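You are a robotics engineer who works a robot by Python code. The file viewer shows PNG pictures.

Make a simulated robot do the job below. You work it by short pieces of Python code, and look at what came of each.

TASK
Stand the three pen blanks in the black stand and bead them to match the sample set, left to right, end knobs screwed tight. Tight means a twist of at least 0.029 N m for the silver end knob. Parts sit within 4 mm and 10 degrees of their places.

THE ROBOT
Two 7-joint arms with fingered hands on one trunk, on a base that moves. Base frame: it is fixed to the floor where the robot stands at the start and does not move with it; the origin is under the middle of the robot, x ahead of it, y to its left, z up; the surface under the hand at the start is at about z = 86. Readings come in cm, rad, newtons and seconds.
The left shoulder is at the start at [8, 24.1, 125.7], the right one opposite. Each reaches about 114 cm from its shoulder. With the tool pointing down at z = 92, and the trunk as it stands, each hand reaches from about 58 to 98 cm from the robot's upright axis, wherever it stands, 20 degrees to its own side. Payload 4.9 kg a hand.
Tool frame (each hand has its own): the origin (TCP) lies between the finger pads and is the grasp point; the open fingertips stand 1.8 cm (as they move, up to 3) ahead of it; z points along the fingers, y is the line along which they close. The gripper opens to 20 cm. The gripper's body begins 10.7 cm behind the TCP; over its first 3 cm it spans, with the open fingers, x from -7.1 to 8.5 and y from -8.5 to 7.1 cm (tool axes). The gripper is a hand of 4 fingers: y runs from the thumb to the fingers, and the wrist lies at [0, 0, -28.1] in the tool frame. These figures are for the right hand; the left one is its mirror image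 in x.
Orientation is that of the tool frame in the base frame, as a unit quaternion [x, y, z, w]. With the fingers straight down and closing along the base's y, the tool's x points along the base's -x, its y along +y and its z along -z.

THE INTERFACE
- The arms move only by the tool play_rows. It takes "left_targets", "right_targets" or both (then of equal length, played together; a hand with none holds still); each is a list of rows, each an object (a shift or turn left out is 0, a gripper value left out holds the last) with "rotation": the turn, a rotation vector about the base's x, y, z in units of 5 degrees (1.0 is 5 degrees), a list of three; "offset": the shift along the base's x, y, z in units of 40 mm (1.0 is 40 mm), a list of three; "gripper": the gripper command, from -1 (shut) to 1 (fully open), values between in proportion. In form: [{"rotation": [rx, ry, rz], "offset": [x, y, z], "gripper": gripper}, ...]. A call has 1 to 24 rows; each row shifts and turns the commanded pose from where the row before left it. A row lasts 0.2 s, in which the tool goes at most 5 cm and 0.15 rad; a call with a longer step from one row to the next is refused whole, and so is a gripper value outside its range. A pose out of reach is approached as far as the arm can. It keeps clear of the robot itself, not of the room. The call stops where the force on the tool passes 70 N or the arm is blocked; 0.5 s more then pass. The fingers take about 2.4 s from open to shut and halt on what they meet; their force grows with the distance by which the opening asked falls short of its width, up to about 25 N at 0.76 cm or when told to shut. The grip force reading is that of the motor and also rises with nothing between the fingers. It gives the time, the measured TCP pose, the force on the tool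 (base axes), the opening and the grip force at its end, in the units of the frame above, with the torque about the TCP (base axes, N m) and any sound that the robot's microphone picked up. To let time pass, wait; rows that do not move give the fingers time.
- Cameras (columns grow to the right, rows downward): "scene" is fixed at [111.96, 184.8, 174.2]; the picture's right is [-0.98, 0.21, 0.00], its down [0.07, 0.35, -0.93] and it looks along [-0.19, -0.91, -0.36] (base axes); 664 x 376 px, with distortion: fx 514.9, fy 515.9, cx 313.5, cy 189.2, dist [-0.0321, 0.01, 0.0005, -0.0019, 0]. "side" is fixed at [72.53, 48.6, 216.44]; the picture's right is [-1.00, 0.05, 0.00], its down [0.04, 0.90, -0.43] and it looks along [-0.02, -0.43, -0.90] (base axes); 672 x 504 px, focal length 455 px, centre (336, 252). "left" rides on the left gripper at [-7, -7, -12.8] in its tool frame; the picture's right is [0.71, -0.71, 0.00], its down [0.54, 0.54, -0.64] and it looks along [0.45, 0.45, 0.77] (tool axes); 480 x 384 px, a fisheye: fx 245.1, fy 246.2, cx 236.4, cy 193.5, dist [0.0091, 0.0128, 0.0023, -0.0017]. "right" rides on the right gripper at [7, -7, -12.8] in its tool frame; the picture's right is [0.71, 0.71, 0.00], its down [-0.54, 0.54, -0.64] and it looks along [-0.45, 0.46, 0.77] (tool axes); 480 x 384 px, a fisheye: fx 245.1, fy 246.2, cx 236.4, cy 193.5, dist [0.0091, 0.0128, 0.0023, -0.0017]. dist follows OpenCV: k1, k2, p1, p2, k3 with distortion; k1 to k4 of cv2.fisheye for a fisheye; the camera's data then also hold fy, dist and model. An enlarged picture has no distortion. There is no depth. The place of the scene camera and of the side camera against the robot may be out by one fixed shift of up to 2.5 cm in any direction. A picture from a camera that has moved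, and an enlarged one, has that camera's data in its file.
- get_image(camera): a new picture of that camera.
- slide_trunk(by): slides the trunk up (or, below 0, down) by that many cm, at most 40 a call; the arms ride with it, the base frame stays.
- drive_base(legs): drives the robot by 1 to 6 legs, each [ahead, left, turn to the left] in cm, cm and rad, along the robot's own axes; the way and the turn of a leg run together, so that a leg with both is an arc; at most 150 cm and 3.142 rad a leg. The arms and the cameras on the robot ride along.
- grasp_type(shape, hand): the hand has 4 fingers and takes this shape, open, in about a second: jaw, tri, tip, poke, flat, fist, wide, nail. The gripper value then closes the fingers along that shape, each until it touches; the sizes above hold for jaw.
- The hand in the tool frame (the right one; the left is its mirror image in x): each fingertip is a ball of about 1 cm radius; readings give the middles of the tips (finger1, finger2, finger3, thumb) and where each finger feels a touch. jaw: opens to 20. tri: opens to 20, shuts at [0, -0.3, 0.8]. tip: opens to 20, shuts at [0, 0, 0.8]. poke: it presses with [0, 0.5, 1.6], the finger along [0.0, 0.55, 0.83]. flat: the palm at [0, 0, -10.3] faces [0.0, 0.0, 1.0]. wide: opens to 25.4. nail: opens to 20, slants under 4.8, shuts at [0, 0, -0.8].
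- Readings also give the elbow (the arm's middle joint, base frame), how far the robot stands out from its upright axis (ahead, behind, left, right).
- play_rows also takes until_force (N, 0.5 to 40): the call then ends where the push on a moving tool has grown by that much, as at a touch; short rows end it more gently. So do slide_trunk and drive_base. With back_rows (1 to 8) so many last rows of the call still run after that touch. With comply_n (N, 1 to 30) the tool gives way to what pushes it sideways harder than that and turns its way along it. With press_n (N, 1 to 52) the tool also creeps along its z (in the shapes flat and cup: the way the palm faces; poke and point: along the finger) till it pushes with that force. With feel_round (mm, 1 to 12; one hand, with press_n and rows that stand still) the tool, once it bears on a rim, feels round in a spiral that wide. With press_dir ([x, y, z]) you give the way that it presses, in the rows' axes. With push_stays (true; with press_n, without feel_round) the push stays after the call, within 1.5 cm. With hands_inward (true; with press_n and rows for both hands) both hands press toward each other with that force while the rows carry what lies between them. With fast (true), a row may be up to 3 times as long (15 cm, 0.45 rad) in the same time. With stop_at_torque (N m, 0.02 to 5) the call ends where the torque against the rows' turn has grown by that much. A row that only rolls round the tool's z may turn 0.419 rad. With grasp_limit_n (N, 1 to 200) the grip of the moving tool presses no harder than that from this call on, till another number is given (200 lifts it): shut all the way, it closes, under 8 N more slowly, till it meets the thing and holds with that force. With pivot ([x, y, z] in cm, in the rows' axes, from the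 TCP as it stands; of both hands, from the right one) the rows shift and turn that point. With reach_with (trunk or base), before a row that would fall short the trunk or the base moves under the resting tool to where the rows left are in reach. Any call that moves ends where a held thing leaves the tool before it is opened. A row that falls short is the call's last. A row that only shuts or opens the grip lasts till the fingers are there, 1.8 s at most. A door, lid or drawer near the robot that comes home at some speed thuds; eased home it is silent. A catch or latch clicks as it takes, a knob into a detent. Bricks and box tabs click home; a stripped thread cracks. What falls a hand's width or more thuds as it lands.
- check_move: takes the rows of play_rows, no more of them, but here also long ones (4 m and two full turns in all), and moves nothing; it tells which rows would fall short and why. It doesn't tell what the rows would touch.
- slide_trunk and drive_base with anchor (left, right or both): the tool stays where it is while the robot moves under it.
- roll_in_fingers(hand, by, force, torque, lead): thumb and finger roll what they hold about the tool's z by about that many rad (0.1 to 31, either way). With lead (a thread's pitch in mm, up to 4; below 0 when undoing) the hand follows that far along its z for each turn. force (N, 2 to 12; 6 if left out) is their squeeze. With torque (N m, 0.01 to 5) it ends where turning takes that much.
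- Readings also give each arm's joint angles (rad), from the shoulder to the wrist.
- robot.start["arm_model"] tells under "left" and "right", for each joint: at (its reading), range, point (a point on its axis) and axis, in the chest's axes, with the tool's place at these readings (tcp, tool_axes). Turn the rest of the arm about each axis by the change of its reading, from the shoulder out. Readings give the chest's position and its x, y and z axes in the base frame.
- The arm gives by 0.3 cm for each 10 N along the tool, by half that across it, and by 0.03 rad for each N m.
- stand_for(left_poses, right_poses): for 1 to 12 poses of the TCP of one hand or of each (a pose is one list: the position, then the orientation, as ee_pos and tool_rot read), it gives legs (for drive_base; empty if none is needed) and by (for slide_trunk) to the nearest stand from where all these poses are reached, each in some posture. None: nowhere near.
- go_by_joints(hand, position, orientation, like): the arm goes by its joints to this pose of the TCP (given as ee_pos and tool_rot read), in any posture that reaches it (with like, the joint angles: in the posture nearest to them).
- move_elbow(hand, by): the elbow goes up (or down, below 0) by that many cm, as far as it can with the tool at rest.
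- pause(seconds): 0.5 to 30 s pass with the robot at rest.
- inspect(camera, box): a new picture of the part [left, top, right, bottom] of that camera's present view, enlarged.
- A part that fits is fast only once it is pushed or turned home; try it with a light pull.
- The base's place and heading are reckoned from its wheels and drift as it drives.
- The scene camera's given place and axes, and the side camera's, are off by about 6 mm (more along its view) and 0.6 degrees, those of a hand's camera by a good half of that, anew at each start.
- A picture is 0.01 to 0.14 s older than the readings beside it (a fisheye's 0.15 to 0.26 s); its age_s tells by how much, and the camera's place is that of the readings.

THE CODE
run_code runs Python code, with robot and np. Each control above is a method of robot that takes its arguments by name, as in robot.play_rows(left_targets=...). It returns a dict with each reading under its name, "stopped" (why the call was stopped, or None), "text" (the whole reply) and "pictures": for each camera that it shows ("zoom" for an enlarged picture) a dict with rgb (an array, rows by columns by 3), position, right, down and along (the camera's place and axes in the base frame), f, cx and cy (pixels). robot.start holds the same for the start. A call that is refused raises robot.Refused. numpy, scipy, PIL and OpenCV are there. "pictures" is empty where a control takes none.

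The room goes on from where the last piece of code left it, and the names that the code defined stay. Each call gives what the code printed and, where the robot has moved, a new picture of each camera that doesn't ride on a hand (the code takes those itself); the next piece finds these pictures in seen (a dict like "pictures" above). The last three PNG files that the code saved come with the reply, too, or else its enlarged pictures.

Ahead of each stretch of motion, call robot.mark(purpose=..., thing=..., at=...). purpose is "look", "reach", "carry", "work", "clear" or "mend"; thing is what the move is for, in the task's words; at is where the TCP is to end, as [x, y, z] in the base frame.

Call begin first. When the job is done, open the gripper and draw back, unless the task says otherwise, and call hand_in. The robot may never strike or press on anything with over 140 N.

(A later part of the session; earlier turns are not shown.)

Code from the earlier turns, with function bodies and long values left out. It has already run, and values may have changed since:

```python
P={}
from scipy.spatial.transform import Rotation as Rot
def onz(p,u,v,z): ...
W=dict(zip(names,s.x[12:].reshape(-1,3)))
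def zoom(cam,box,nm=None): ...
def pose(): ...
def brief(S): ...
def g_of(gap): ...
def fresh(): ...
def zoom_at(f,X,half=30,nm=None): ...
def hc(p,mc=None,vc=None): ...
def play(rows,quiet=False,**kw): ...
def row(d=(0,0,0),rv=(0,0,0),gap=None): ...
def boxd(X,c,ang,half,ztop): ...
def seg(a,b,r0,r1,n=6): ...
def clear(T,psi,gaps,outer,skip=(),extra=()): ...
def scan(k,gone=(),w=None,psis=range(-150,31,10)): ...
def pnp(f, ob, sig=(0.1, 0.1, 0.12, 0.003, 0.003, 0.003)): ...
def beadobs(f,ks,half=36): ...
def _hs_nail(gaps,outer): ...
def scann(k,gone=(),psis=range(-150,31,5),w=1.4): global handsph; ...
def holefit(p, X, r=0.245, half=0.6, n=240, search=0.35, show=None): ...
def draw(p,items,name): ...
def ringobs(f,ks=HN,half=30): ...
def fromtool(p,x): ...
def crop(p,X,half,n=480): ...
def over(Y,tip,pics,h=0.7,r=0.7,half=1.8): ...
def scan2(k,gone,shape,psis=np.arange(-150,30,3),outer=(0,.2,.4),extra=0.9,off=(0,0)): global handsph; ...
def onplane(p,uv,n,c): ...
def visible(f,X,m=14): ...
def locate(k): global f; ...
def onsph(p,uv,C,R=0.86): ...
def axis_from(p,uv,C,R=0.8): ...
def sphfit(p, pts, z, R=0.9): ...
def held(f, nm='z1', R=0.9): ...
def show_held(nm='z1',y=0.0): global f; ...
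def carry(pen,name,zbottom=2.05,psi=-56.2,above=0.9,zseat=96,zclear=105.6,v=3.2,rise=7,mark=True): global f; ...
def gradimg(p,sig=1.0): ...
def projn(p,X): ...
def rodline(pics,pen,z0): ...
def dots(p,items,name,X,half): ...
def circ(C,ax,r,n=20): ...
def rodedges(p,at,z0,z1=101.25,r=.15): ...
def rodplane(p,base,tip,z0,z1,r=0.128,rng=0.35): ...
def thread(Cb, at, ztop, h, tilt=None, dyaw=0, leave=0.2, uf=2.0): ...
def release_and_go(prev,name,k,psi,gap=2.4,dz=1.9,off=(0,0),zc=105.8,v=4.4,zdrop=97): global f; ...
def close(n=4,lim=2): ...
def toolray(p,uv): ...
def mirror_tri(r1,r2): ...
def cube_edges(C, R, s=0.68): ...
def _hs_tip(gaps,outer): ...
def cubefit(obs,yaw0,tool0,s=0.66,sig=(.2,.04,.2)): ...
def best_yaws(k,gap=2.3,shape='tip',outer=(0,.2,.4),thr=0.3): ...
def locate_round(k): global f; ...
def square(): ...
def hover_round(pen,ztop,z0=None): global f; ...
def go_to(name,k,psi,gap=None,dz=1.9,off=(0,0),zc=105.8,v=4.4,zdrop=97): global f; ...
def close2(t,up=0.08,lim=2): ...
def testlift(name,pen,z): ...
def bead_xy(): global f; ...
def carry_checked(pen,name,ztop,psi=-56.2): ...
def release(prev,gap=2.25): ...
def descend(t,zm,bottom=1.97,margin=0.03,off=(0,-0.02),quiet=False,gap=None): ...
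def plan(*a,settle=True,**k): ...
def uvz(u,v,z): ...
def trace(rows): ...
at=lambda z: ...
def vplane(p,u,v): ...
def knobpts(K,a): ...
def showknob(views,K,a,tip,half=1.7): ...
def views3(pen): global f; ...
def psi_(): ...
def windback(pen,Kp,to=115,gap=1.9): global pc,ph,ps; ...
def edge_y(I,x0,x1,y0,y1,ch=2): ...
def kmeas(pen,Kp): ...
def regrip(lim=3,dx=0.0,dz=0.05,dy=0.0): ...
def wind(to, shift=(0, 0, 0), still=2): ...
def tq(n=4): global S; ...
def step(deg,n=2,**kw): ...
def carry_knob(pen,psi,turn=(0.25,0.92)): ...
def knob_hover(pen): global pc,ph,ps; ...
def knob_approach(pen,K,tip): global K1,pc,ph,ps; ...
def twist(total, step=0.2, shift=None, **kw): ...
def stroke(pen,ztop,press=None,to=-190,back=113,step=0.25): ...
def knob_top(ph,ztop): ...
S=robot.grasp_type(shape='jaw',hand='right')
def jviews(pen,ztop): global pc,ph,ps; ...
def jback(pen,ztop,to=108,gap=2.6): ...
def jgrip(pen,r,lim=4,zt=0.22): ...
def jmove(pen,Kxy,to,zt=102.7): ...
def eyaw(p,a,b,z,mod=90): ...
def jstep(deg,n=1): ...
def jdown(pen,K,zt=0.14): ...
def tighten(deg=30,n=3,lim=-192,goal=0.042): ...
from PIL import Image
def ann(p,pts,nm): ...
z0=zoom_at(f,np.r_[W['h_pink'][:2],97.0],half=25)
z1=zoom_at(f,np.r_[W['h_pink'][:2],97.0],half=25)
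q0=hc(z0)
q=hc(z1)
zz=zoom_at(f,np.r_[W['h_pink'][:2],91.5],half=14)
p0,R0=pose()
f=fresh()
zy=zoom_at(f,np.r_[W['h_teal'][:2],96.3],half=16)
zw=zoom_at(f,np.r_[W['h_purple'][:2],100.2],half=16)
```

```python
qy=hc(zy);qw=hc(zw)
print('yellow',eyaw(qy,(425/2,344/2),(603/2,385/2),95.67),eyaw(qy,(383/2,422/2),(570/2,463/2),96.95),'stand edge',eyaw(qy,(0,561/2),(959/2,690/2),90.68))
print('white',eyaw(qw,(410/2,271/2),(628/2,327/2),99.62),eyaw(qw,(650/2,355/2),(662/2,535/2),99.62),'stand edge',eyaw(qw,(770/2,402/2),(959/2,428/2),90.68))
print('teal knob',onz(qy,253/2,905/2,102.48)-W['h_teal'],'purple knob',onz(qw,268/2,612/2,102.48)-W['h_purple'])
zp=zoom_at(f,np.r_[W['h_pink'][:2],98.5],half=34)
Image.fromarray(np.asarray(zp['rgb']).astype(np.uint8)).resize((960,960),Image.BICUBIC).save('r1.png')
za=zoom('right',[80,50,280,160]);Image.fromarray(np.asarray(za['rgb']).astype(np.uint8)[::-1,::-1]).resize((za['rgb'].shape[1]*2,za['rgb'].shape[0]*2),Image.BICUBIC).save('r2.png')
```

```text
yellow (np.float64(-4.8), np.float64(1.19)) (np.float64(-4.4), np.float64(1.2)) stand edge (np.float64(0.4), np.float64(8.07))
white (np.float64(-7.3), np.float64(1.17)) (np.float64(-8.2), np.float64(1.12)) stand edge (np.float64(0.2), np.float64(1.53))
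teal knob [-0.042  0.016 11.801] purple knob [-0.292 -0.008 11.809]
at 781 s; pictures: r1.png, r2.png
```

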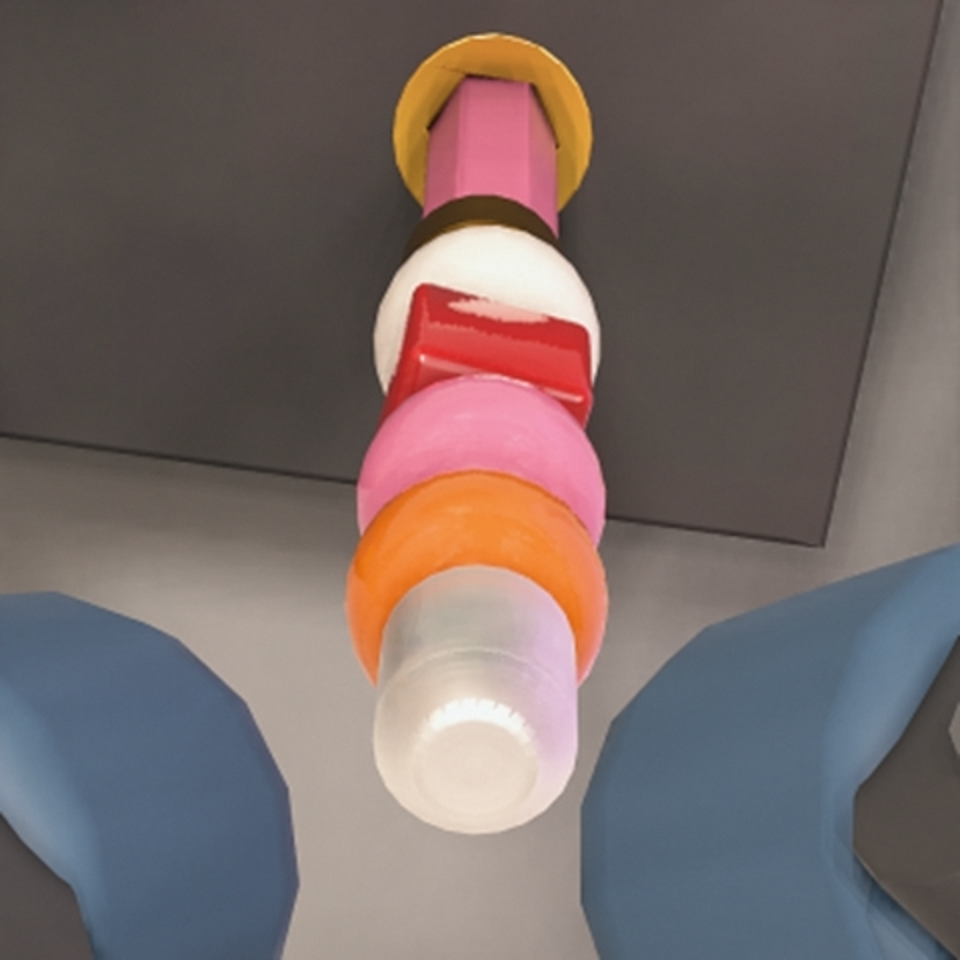

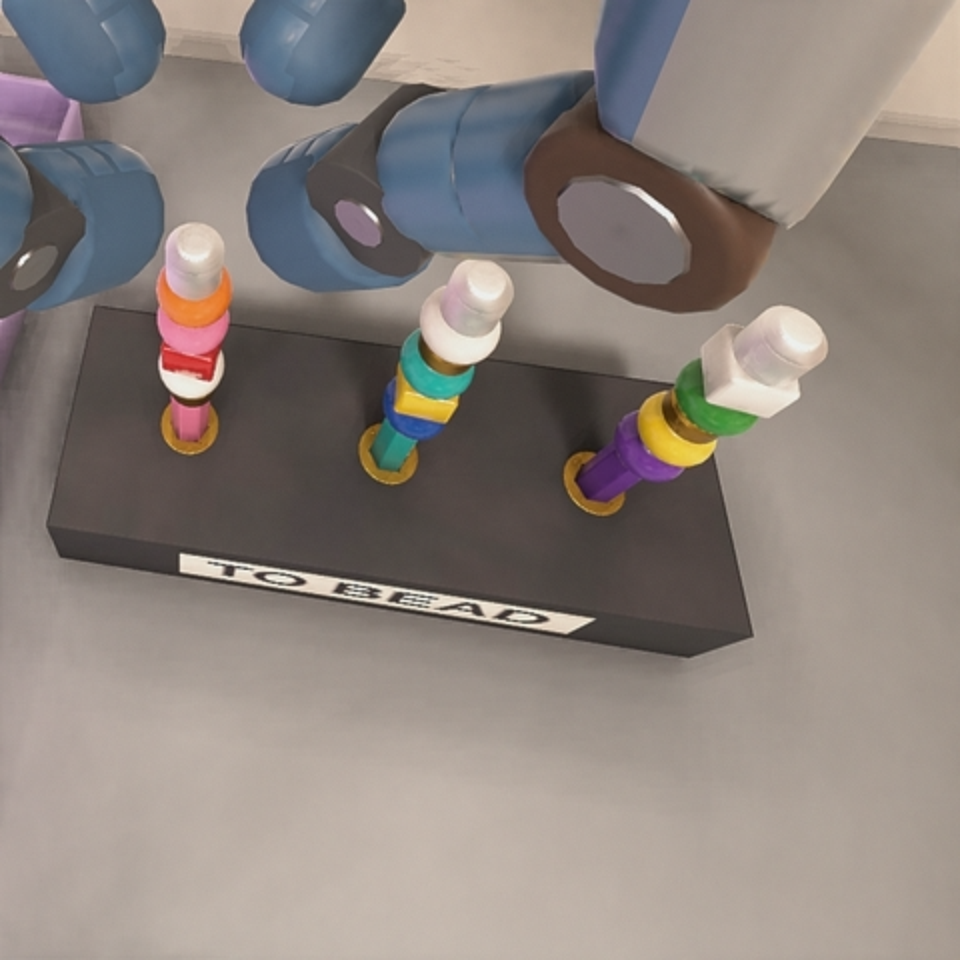

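```python
print(robot.start['right_ee_pos'],robot.start['left_ee_pos'],S['left_ee_pos'])
p0,R0=pose();T=np.array([68.0,-22.0,117.0])
robot.mark(purpose='clear',thing='black stand',at=T.tolist())
n=10;s=np.linspace(0,1,n+1);s=3*s**2-2*s**3
pts=np.array([(1-t)**2*p0+2*t*(1-t)*np.array([p0[0]-2,p0[1]-0.5,115.5])+t*t*T for t in s])
rows=[row(pts[i+1]-pts[i]) for i in range(n)]
for i,r_ in enumerate(rows):
    if i>=2:r_['gripper']=float(min(1,g_of(2.9)+(1-g_of(2.9))*(i-1)/8))
rows+=[dict(row(),gripper=1)]
ck=robot.check_move(right_targets=rows);print(ck['text'][:300])
play(rows,quiet=True);brief(S)
```

```text
[53.17, -57.54, 115.21] [49.53, -5.25, 116.68] [49.59, -5.17, 116.67]
every row is in reach
right fingertips at the last pose, as now bent (base frame): [[66.5, -20.2, 116.1], [69.9, -20.4, 116.0], [69.6, -23.9, 116.1], [66.3, -23.6, 116.1]]
t 783.3 pos [67.96, -22.18, 116.9] yaw -48.2 z-axis [-0.005  0.004 -1.   ] F [0.0, 0.6, 0.1] T [0.0, 0.02, 0.01] gap 13.36 grip 0.0 stopped None
  tips [[7.62, -0.03, 0.79], [-0.04, 7.6, 0.9], [-7.48, -0.12, 0.84], [-0.02, -7.69, 0.8]] q [0.803, 1.78, -1.328, 1.712, 1.819, -1.775, 0.23] chest [0.59, -0.19, 125.66]
  extra {"right joints allow a turn about the tool's z of": [2.793, -3.142]}
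at 783 s; pictures: scene, side
```

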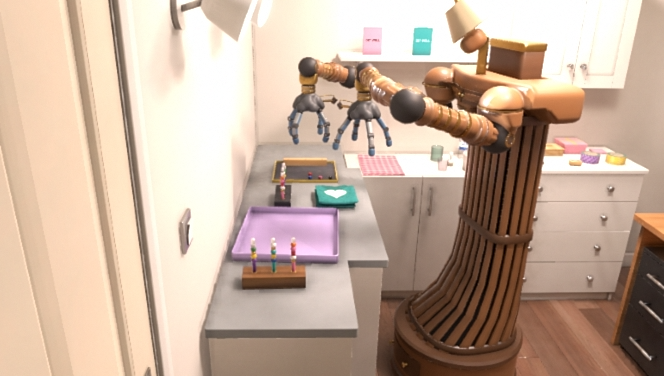

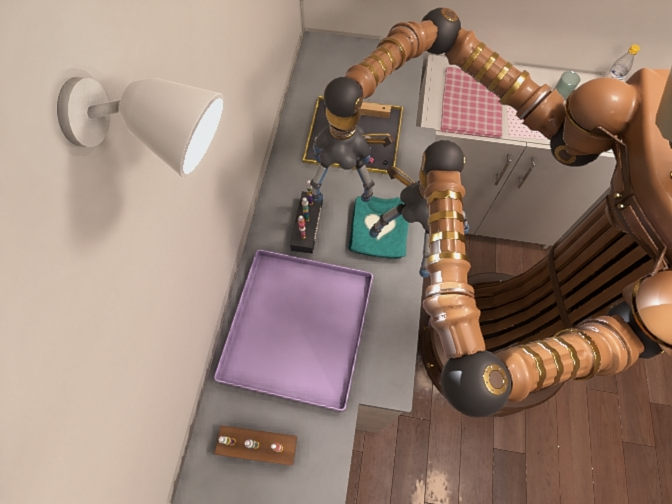

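```python
r=robot.get_image(camera='side')
for h in ('left','right'):
    src=r if h+'_fingertips' in r else S
    print(h,src.get(h+'_finger_gap'),src.get(h+'_touch'),np.round(np.array(src[h+'_ee_pos'])+Rot.from_quat(src[h+'_tool_rot']).apply(src[h+'_fingertips']),1).tolist())
zoom('side',[262,172,362,257],'fin_side')
zoom('scene',[255,150,365,215],'fin_scene')
Image.fromarray(fresh()['rgb']).resize((960,768)).save('hand.png')
```

```text
left 19.99 None [[60.4, -5.1, 115.9], [49.5, 5.9, 115.9], [38.4, -5.1, 116.0], [49.3, -16.0, 115.8]]
right 13.36 None [[62.9, -16.5, 116.2], [73.6, -17.1, 116.0], [72.9, -27.8, 116.0], [62.2, -27.3, 116.1]]
at 784 s; pictures: fin_side.png, fin_scene.png, hand.png
```

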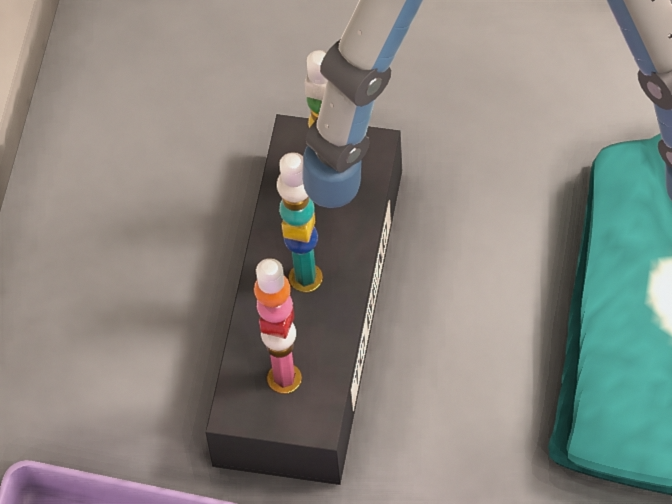

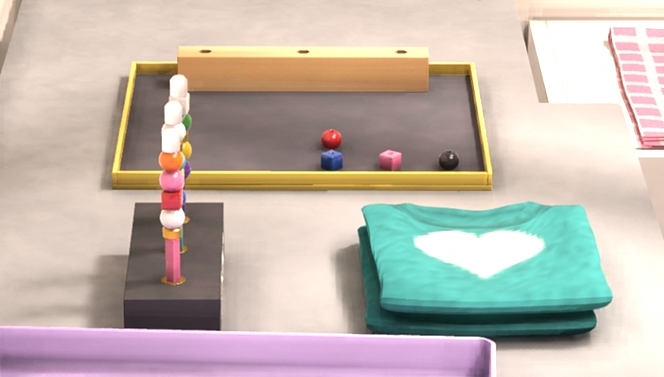

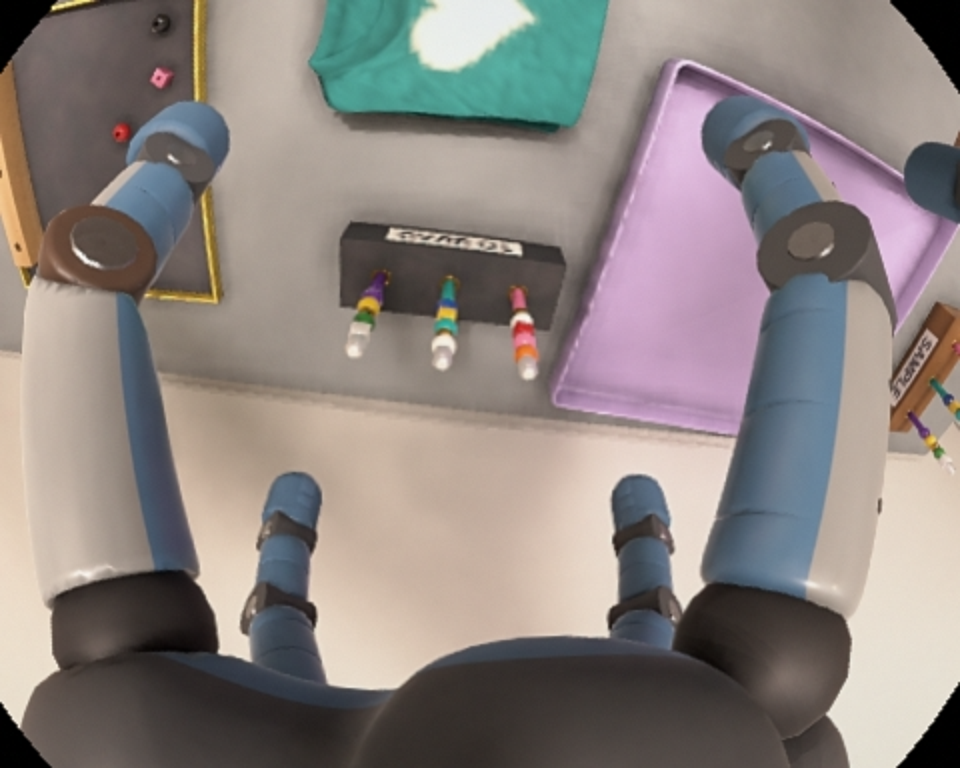

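Request:
hand_in()

```text
Handed in.
```

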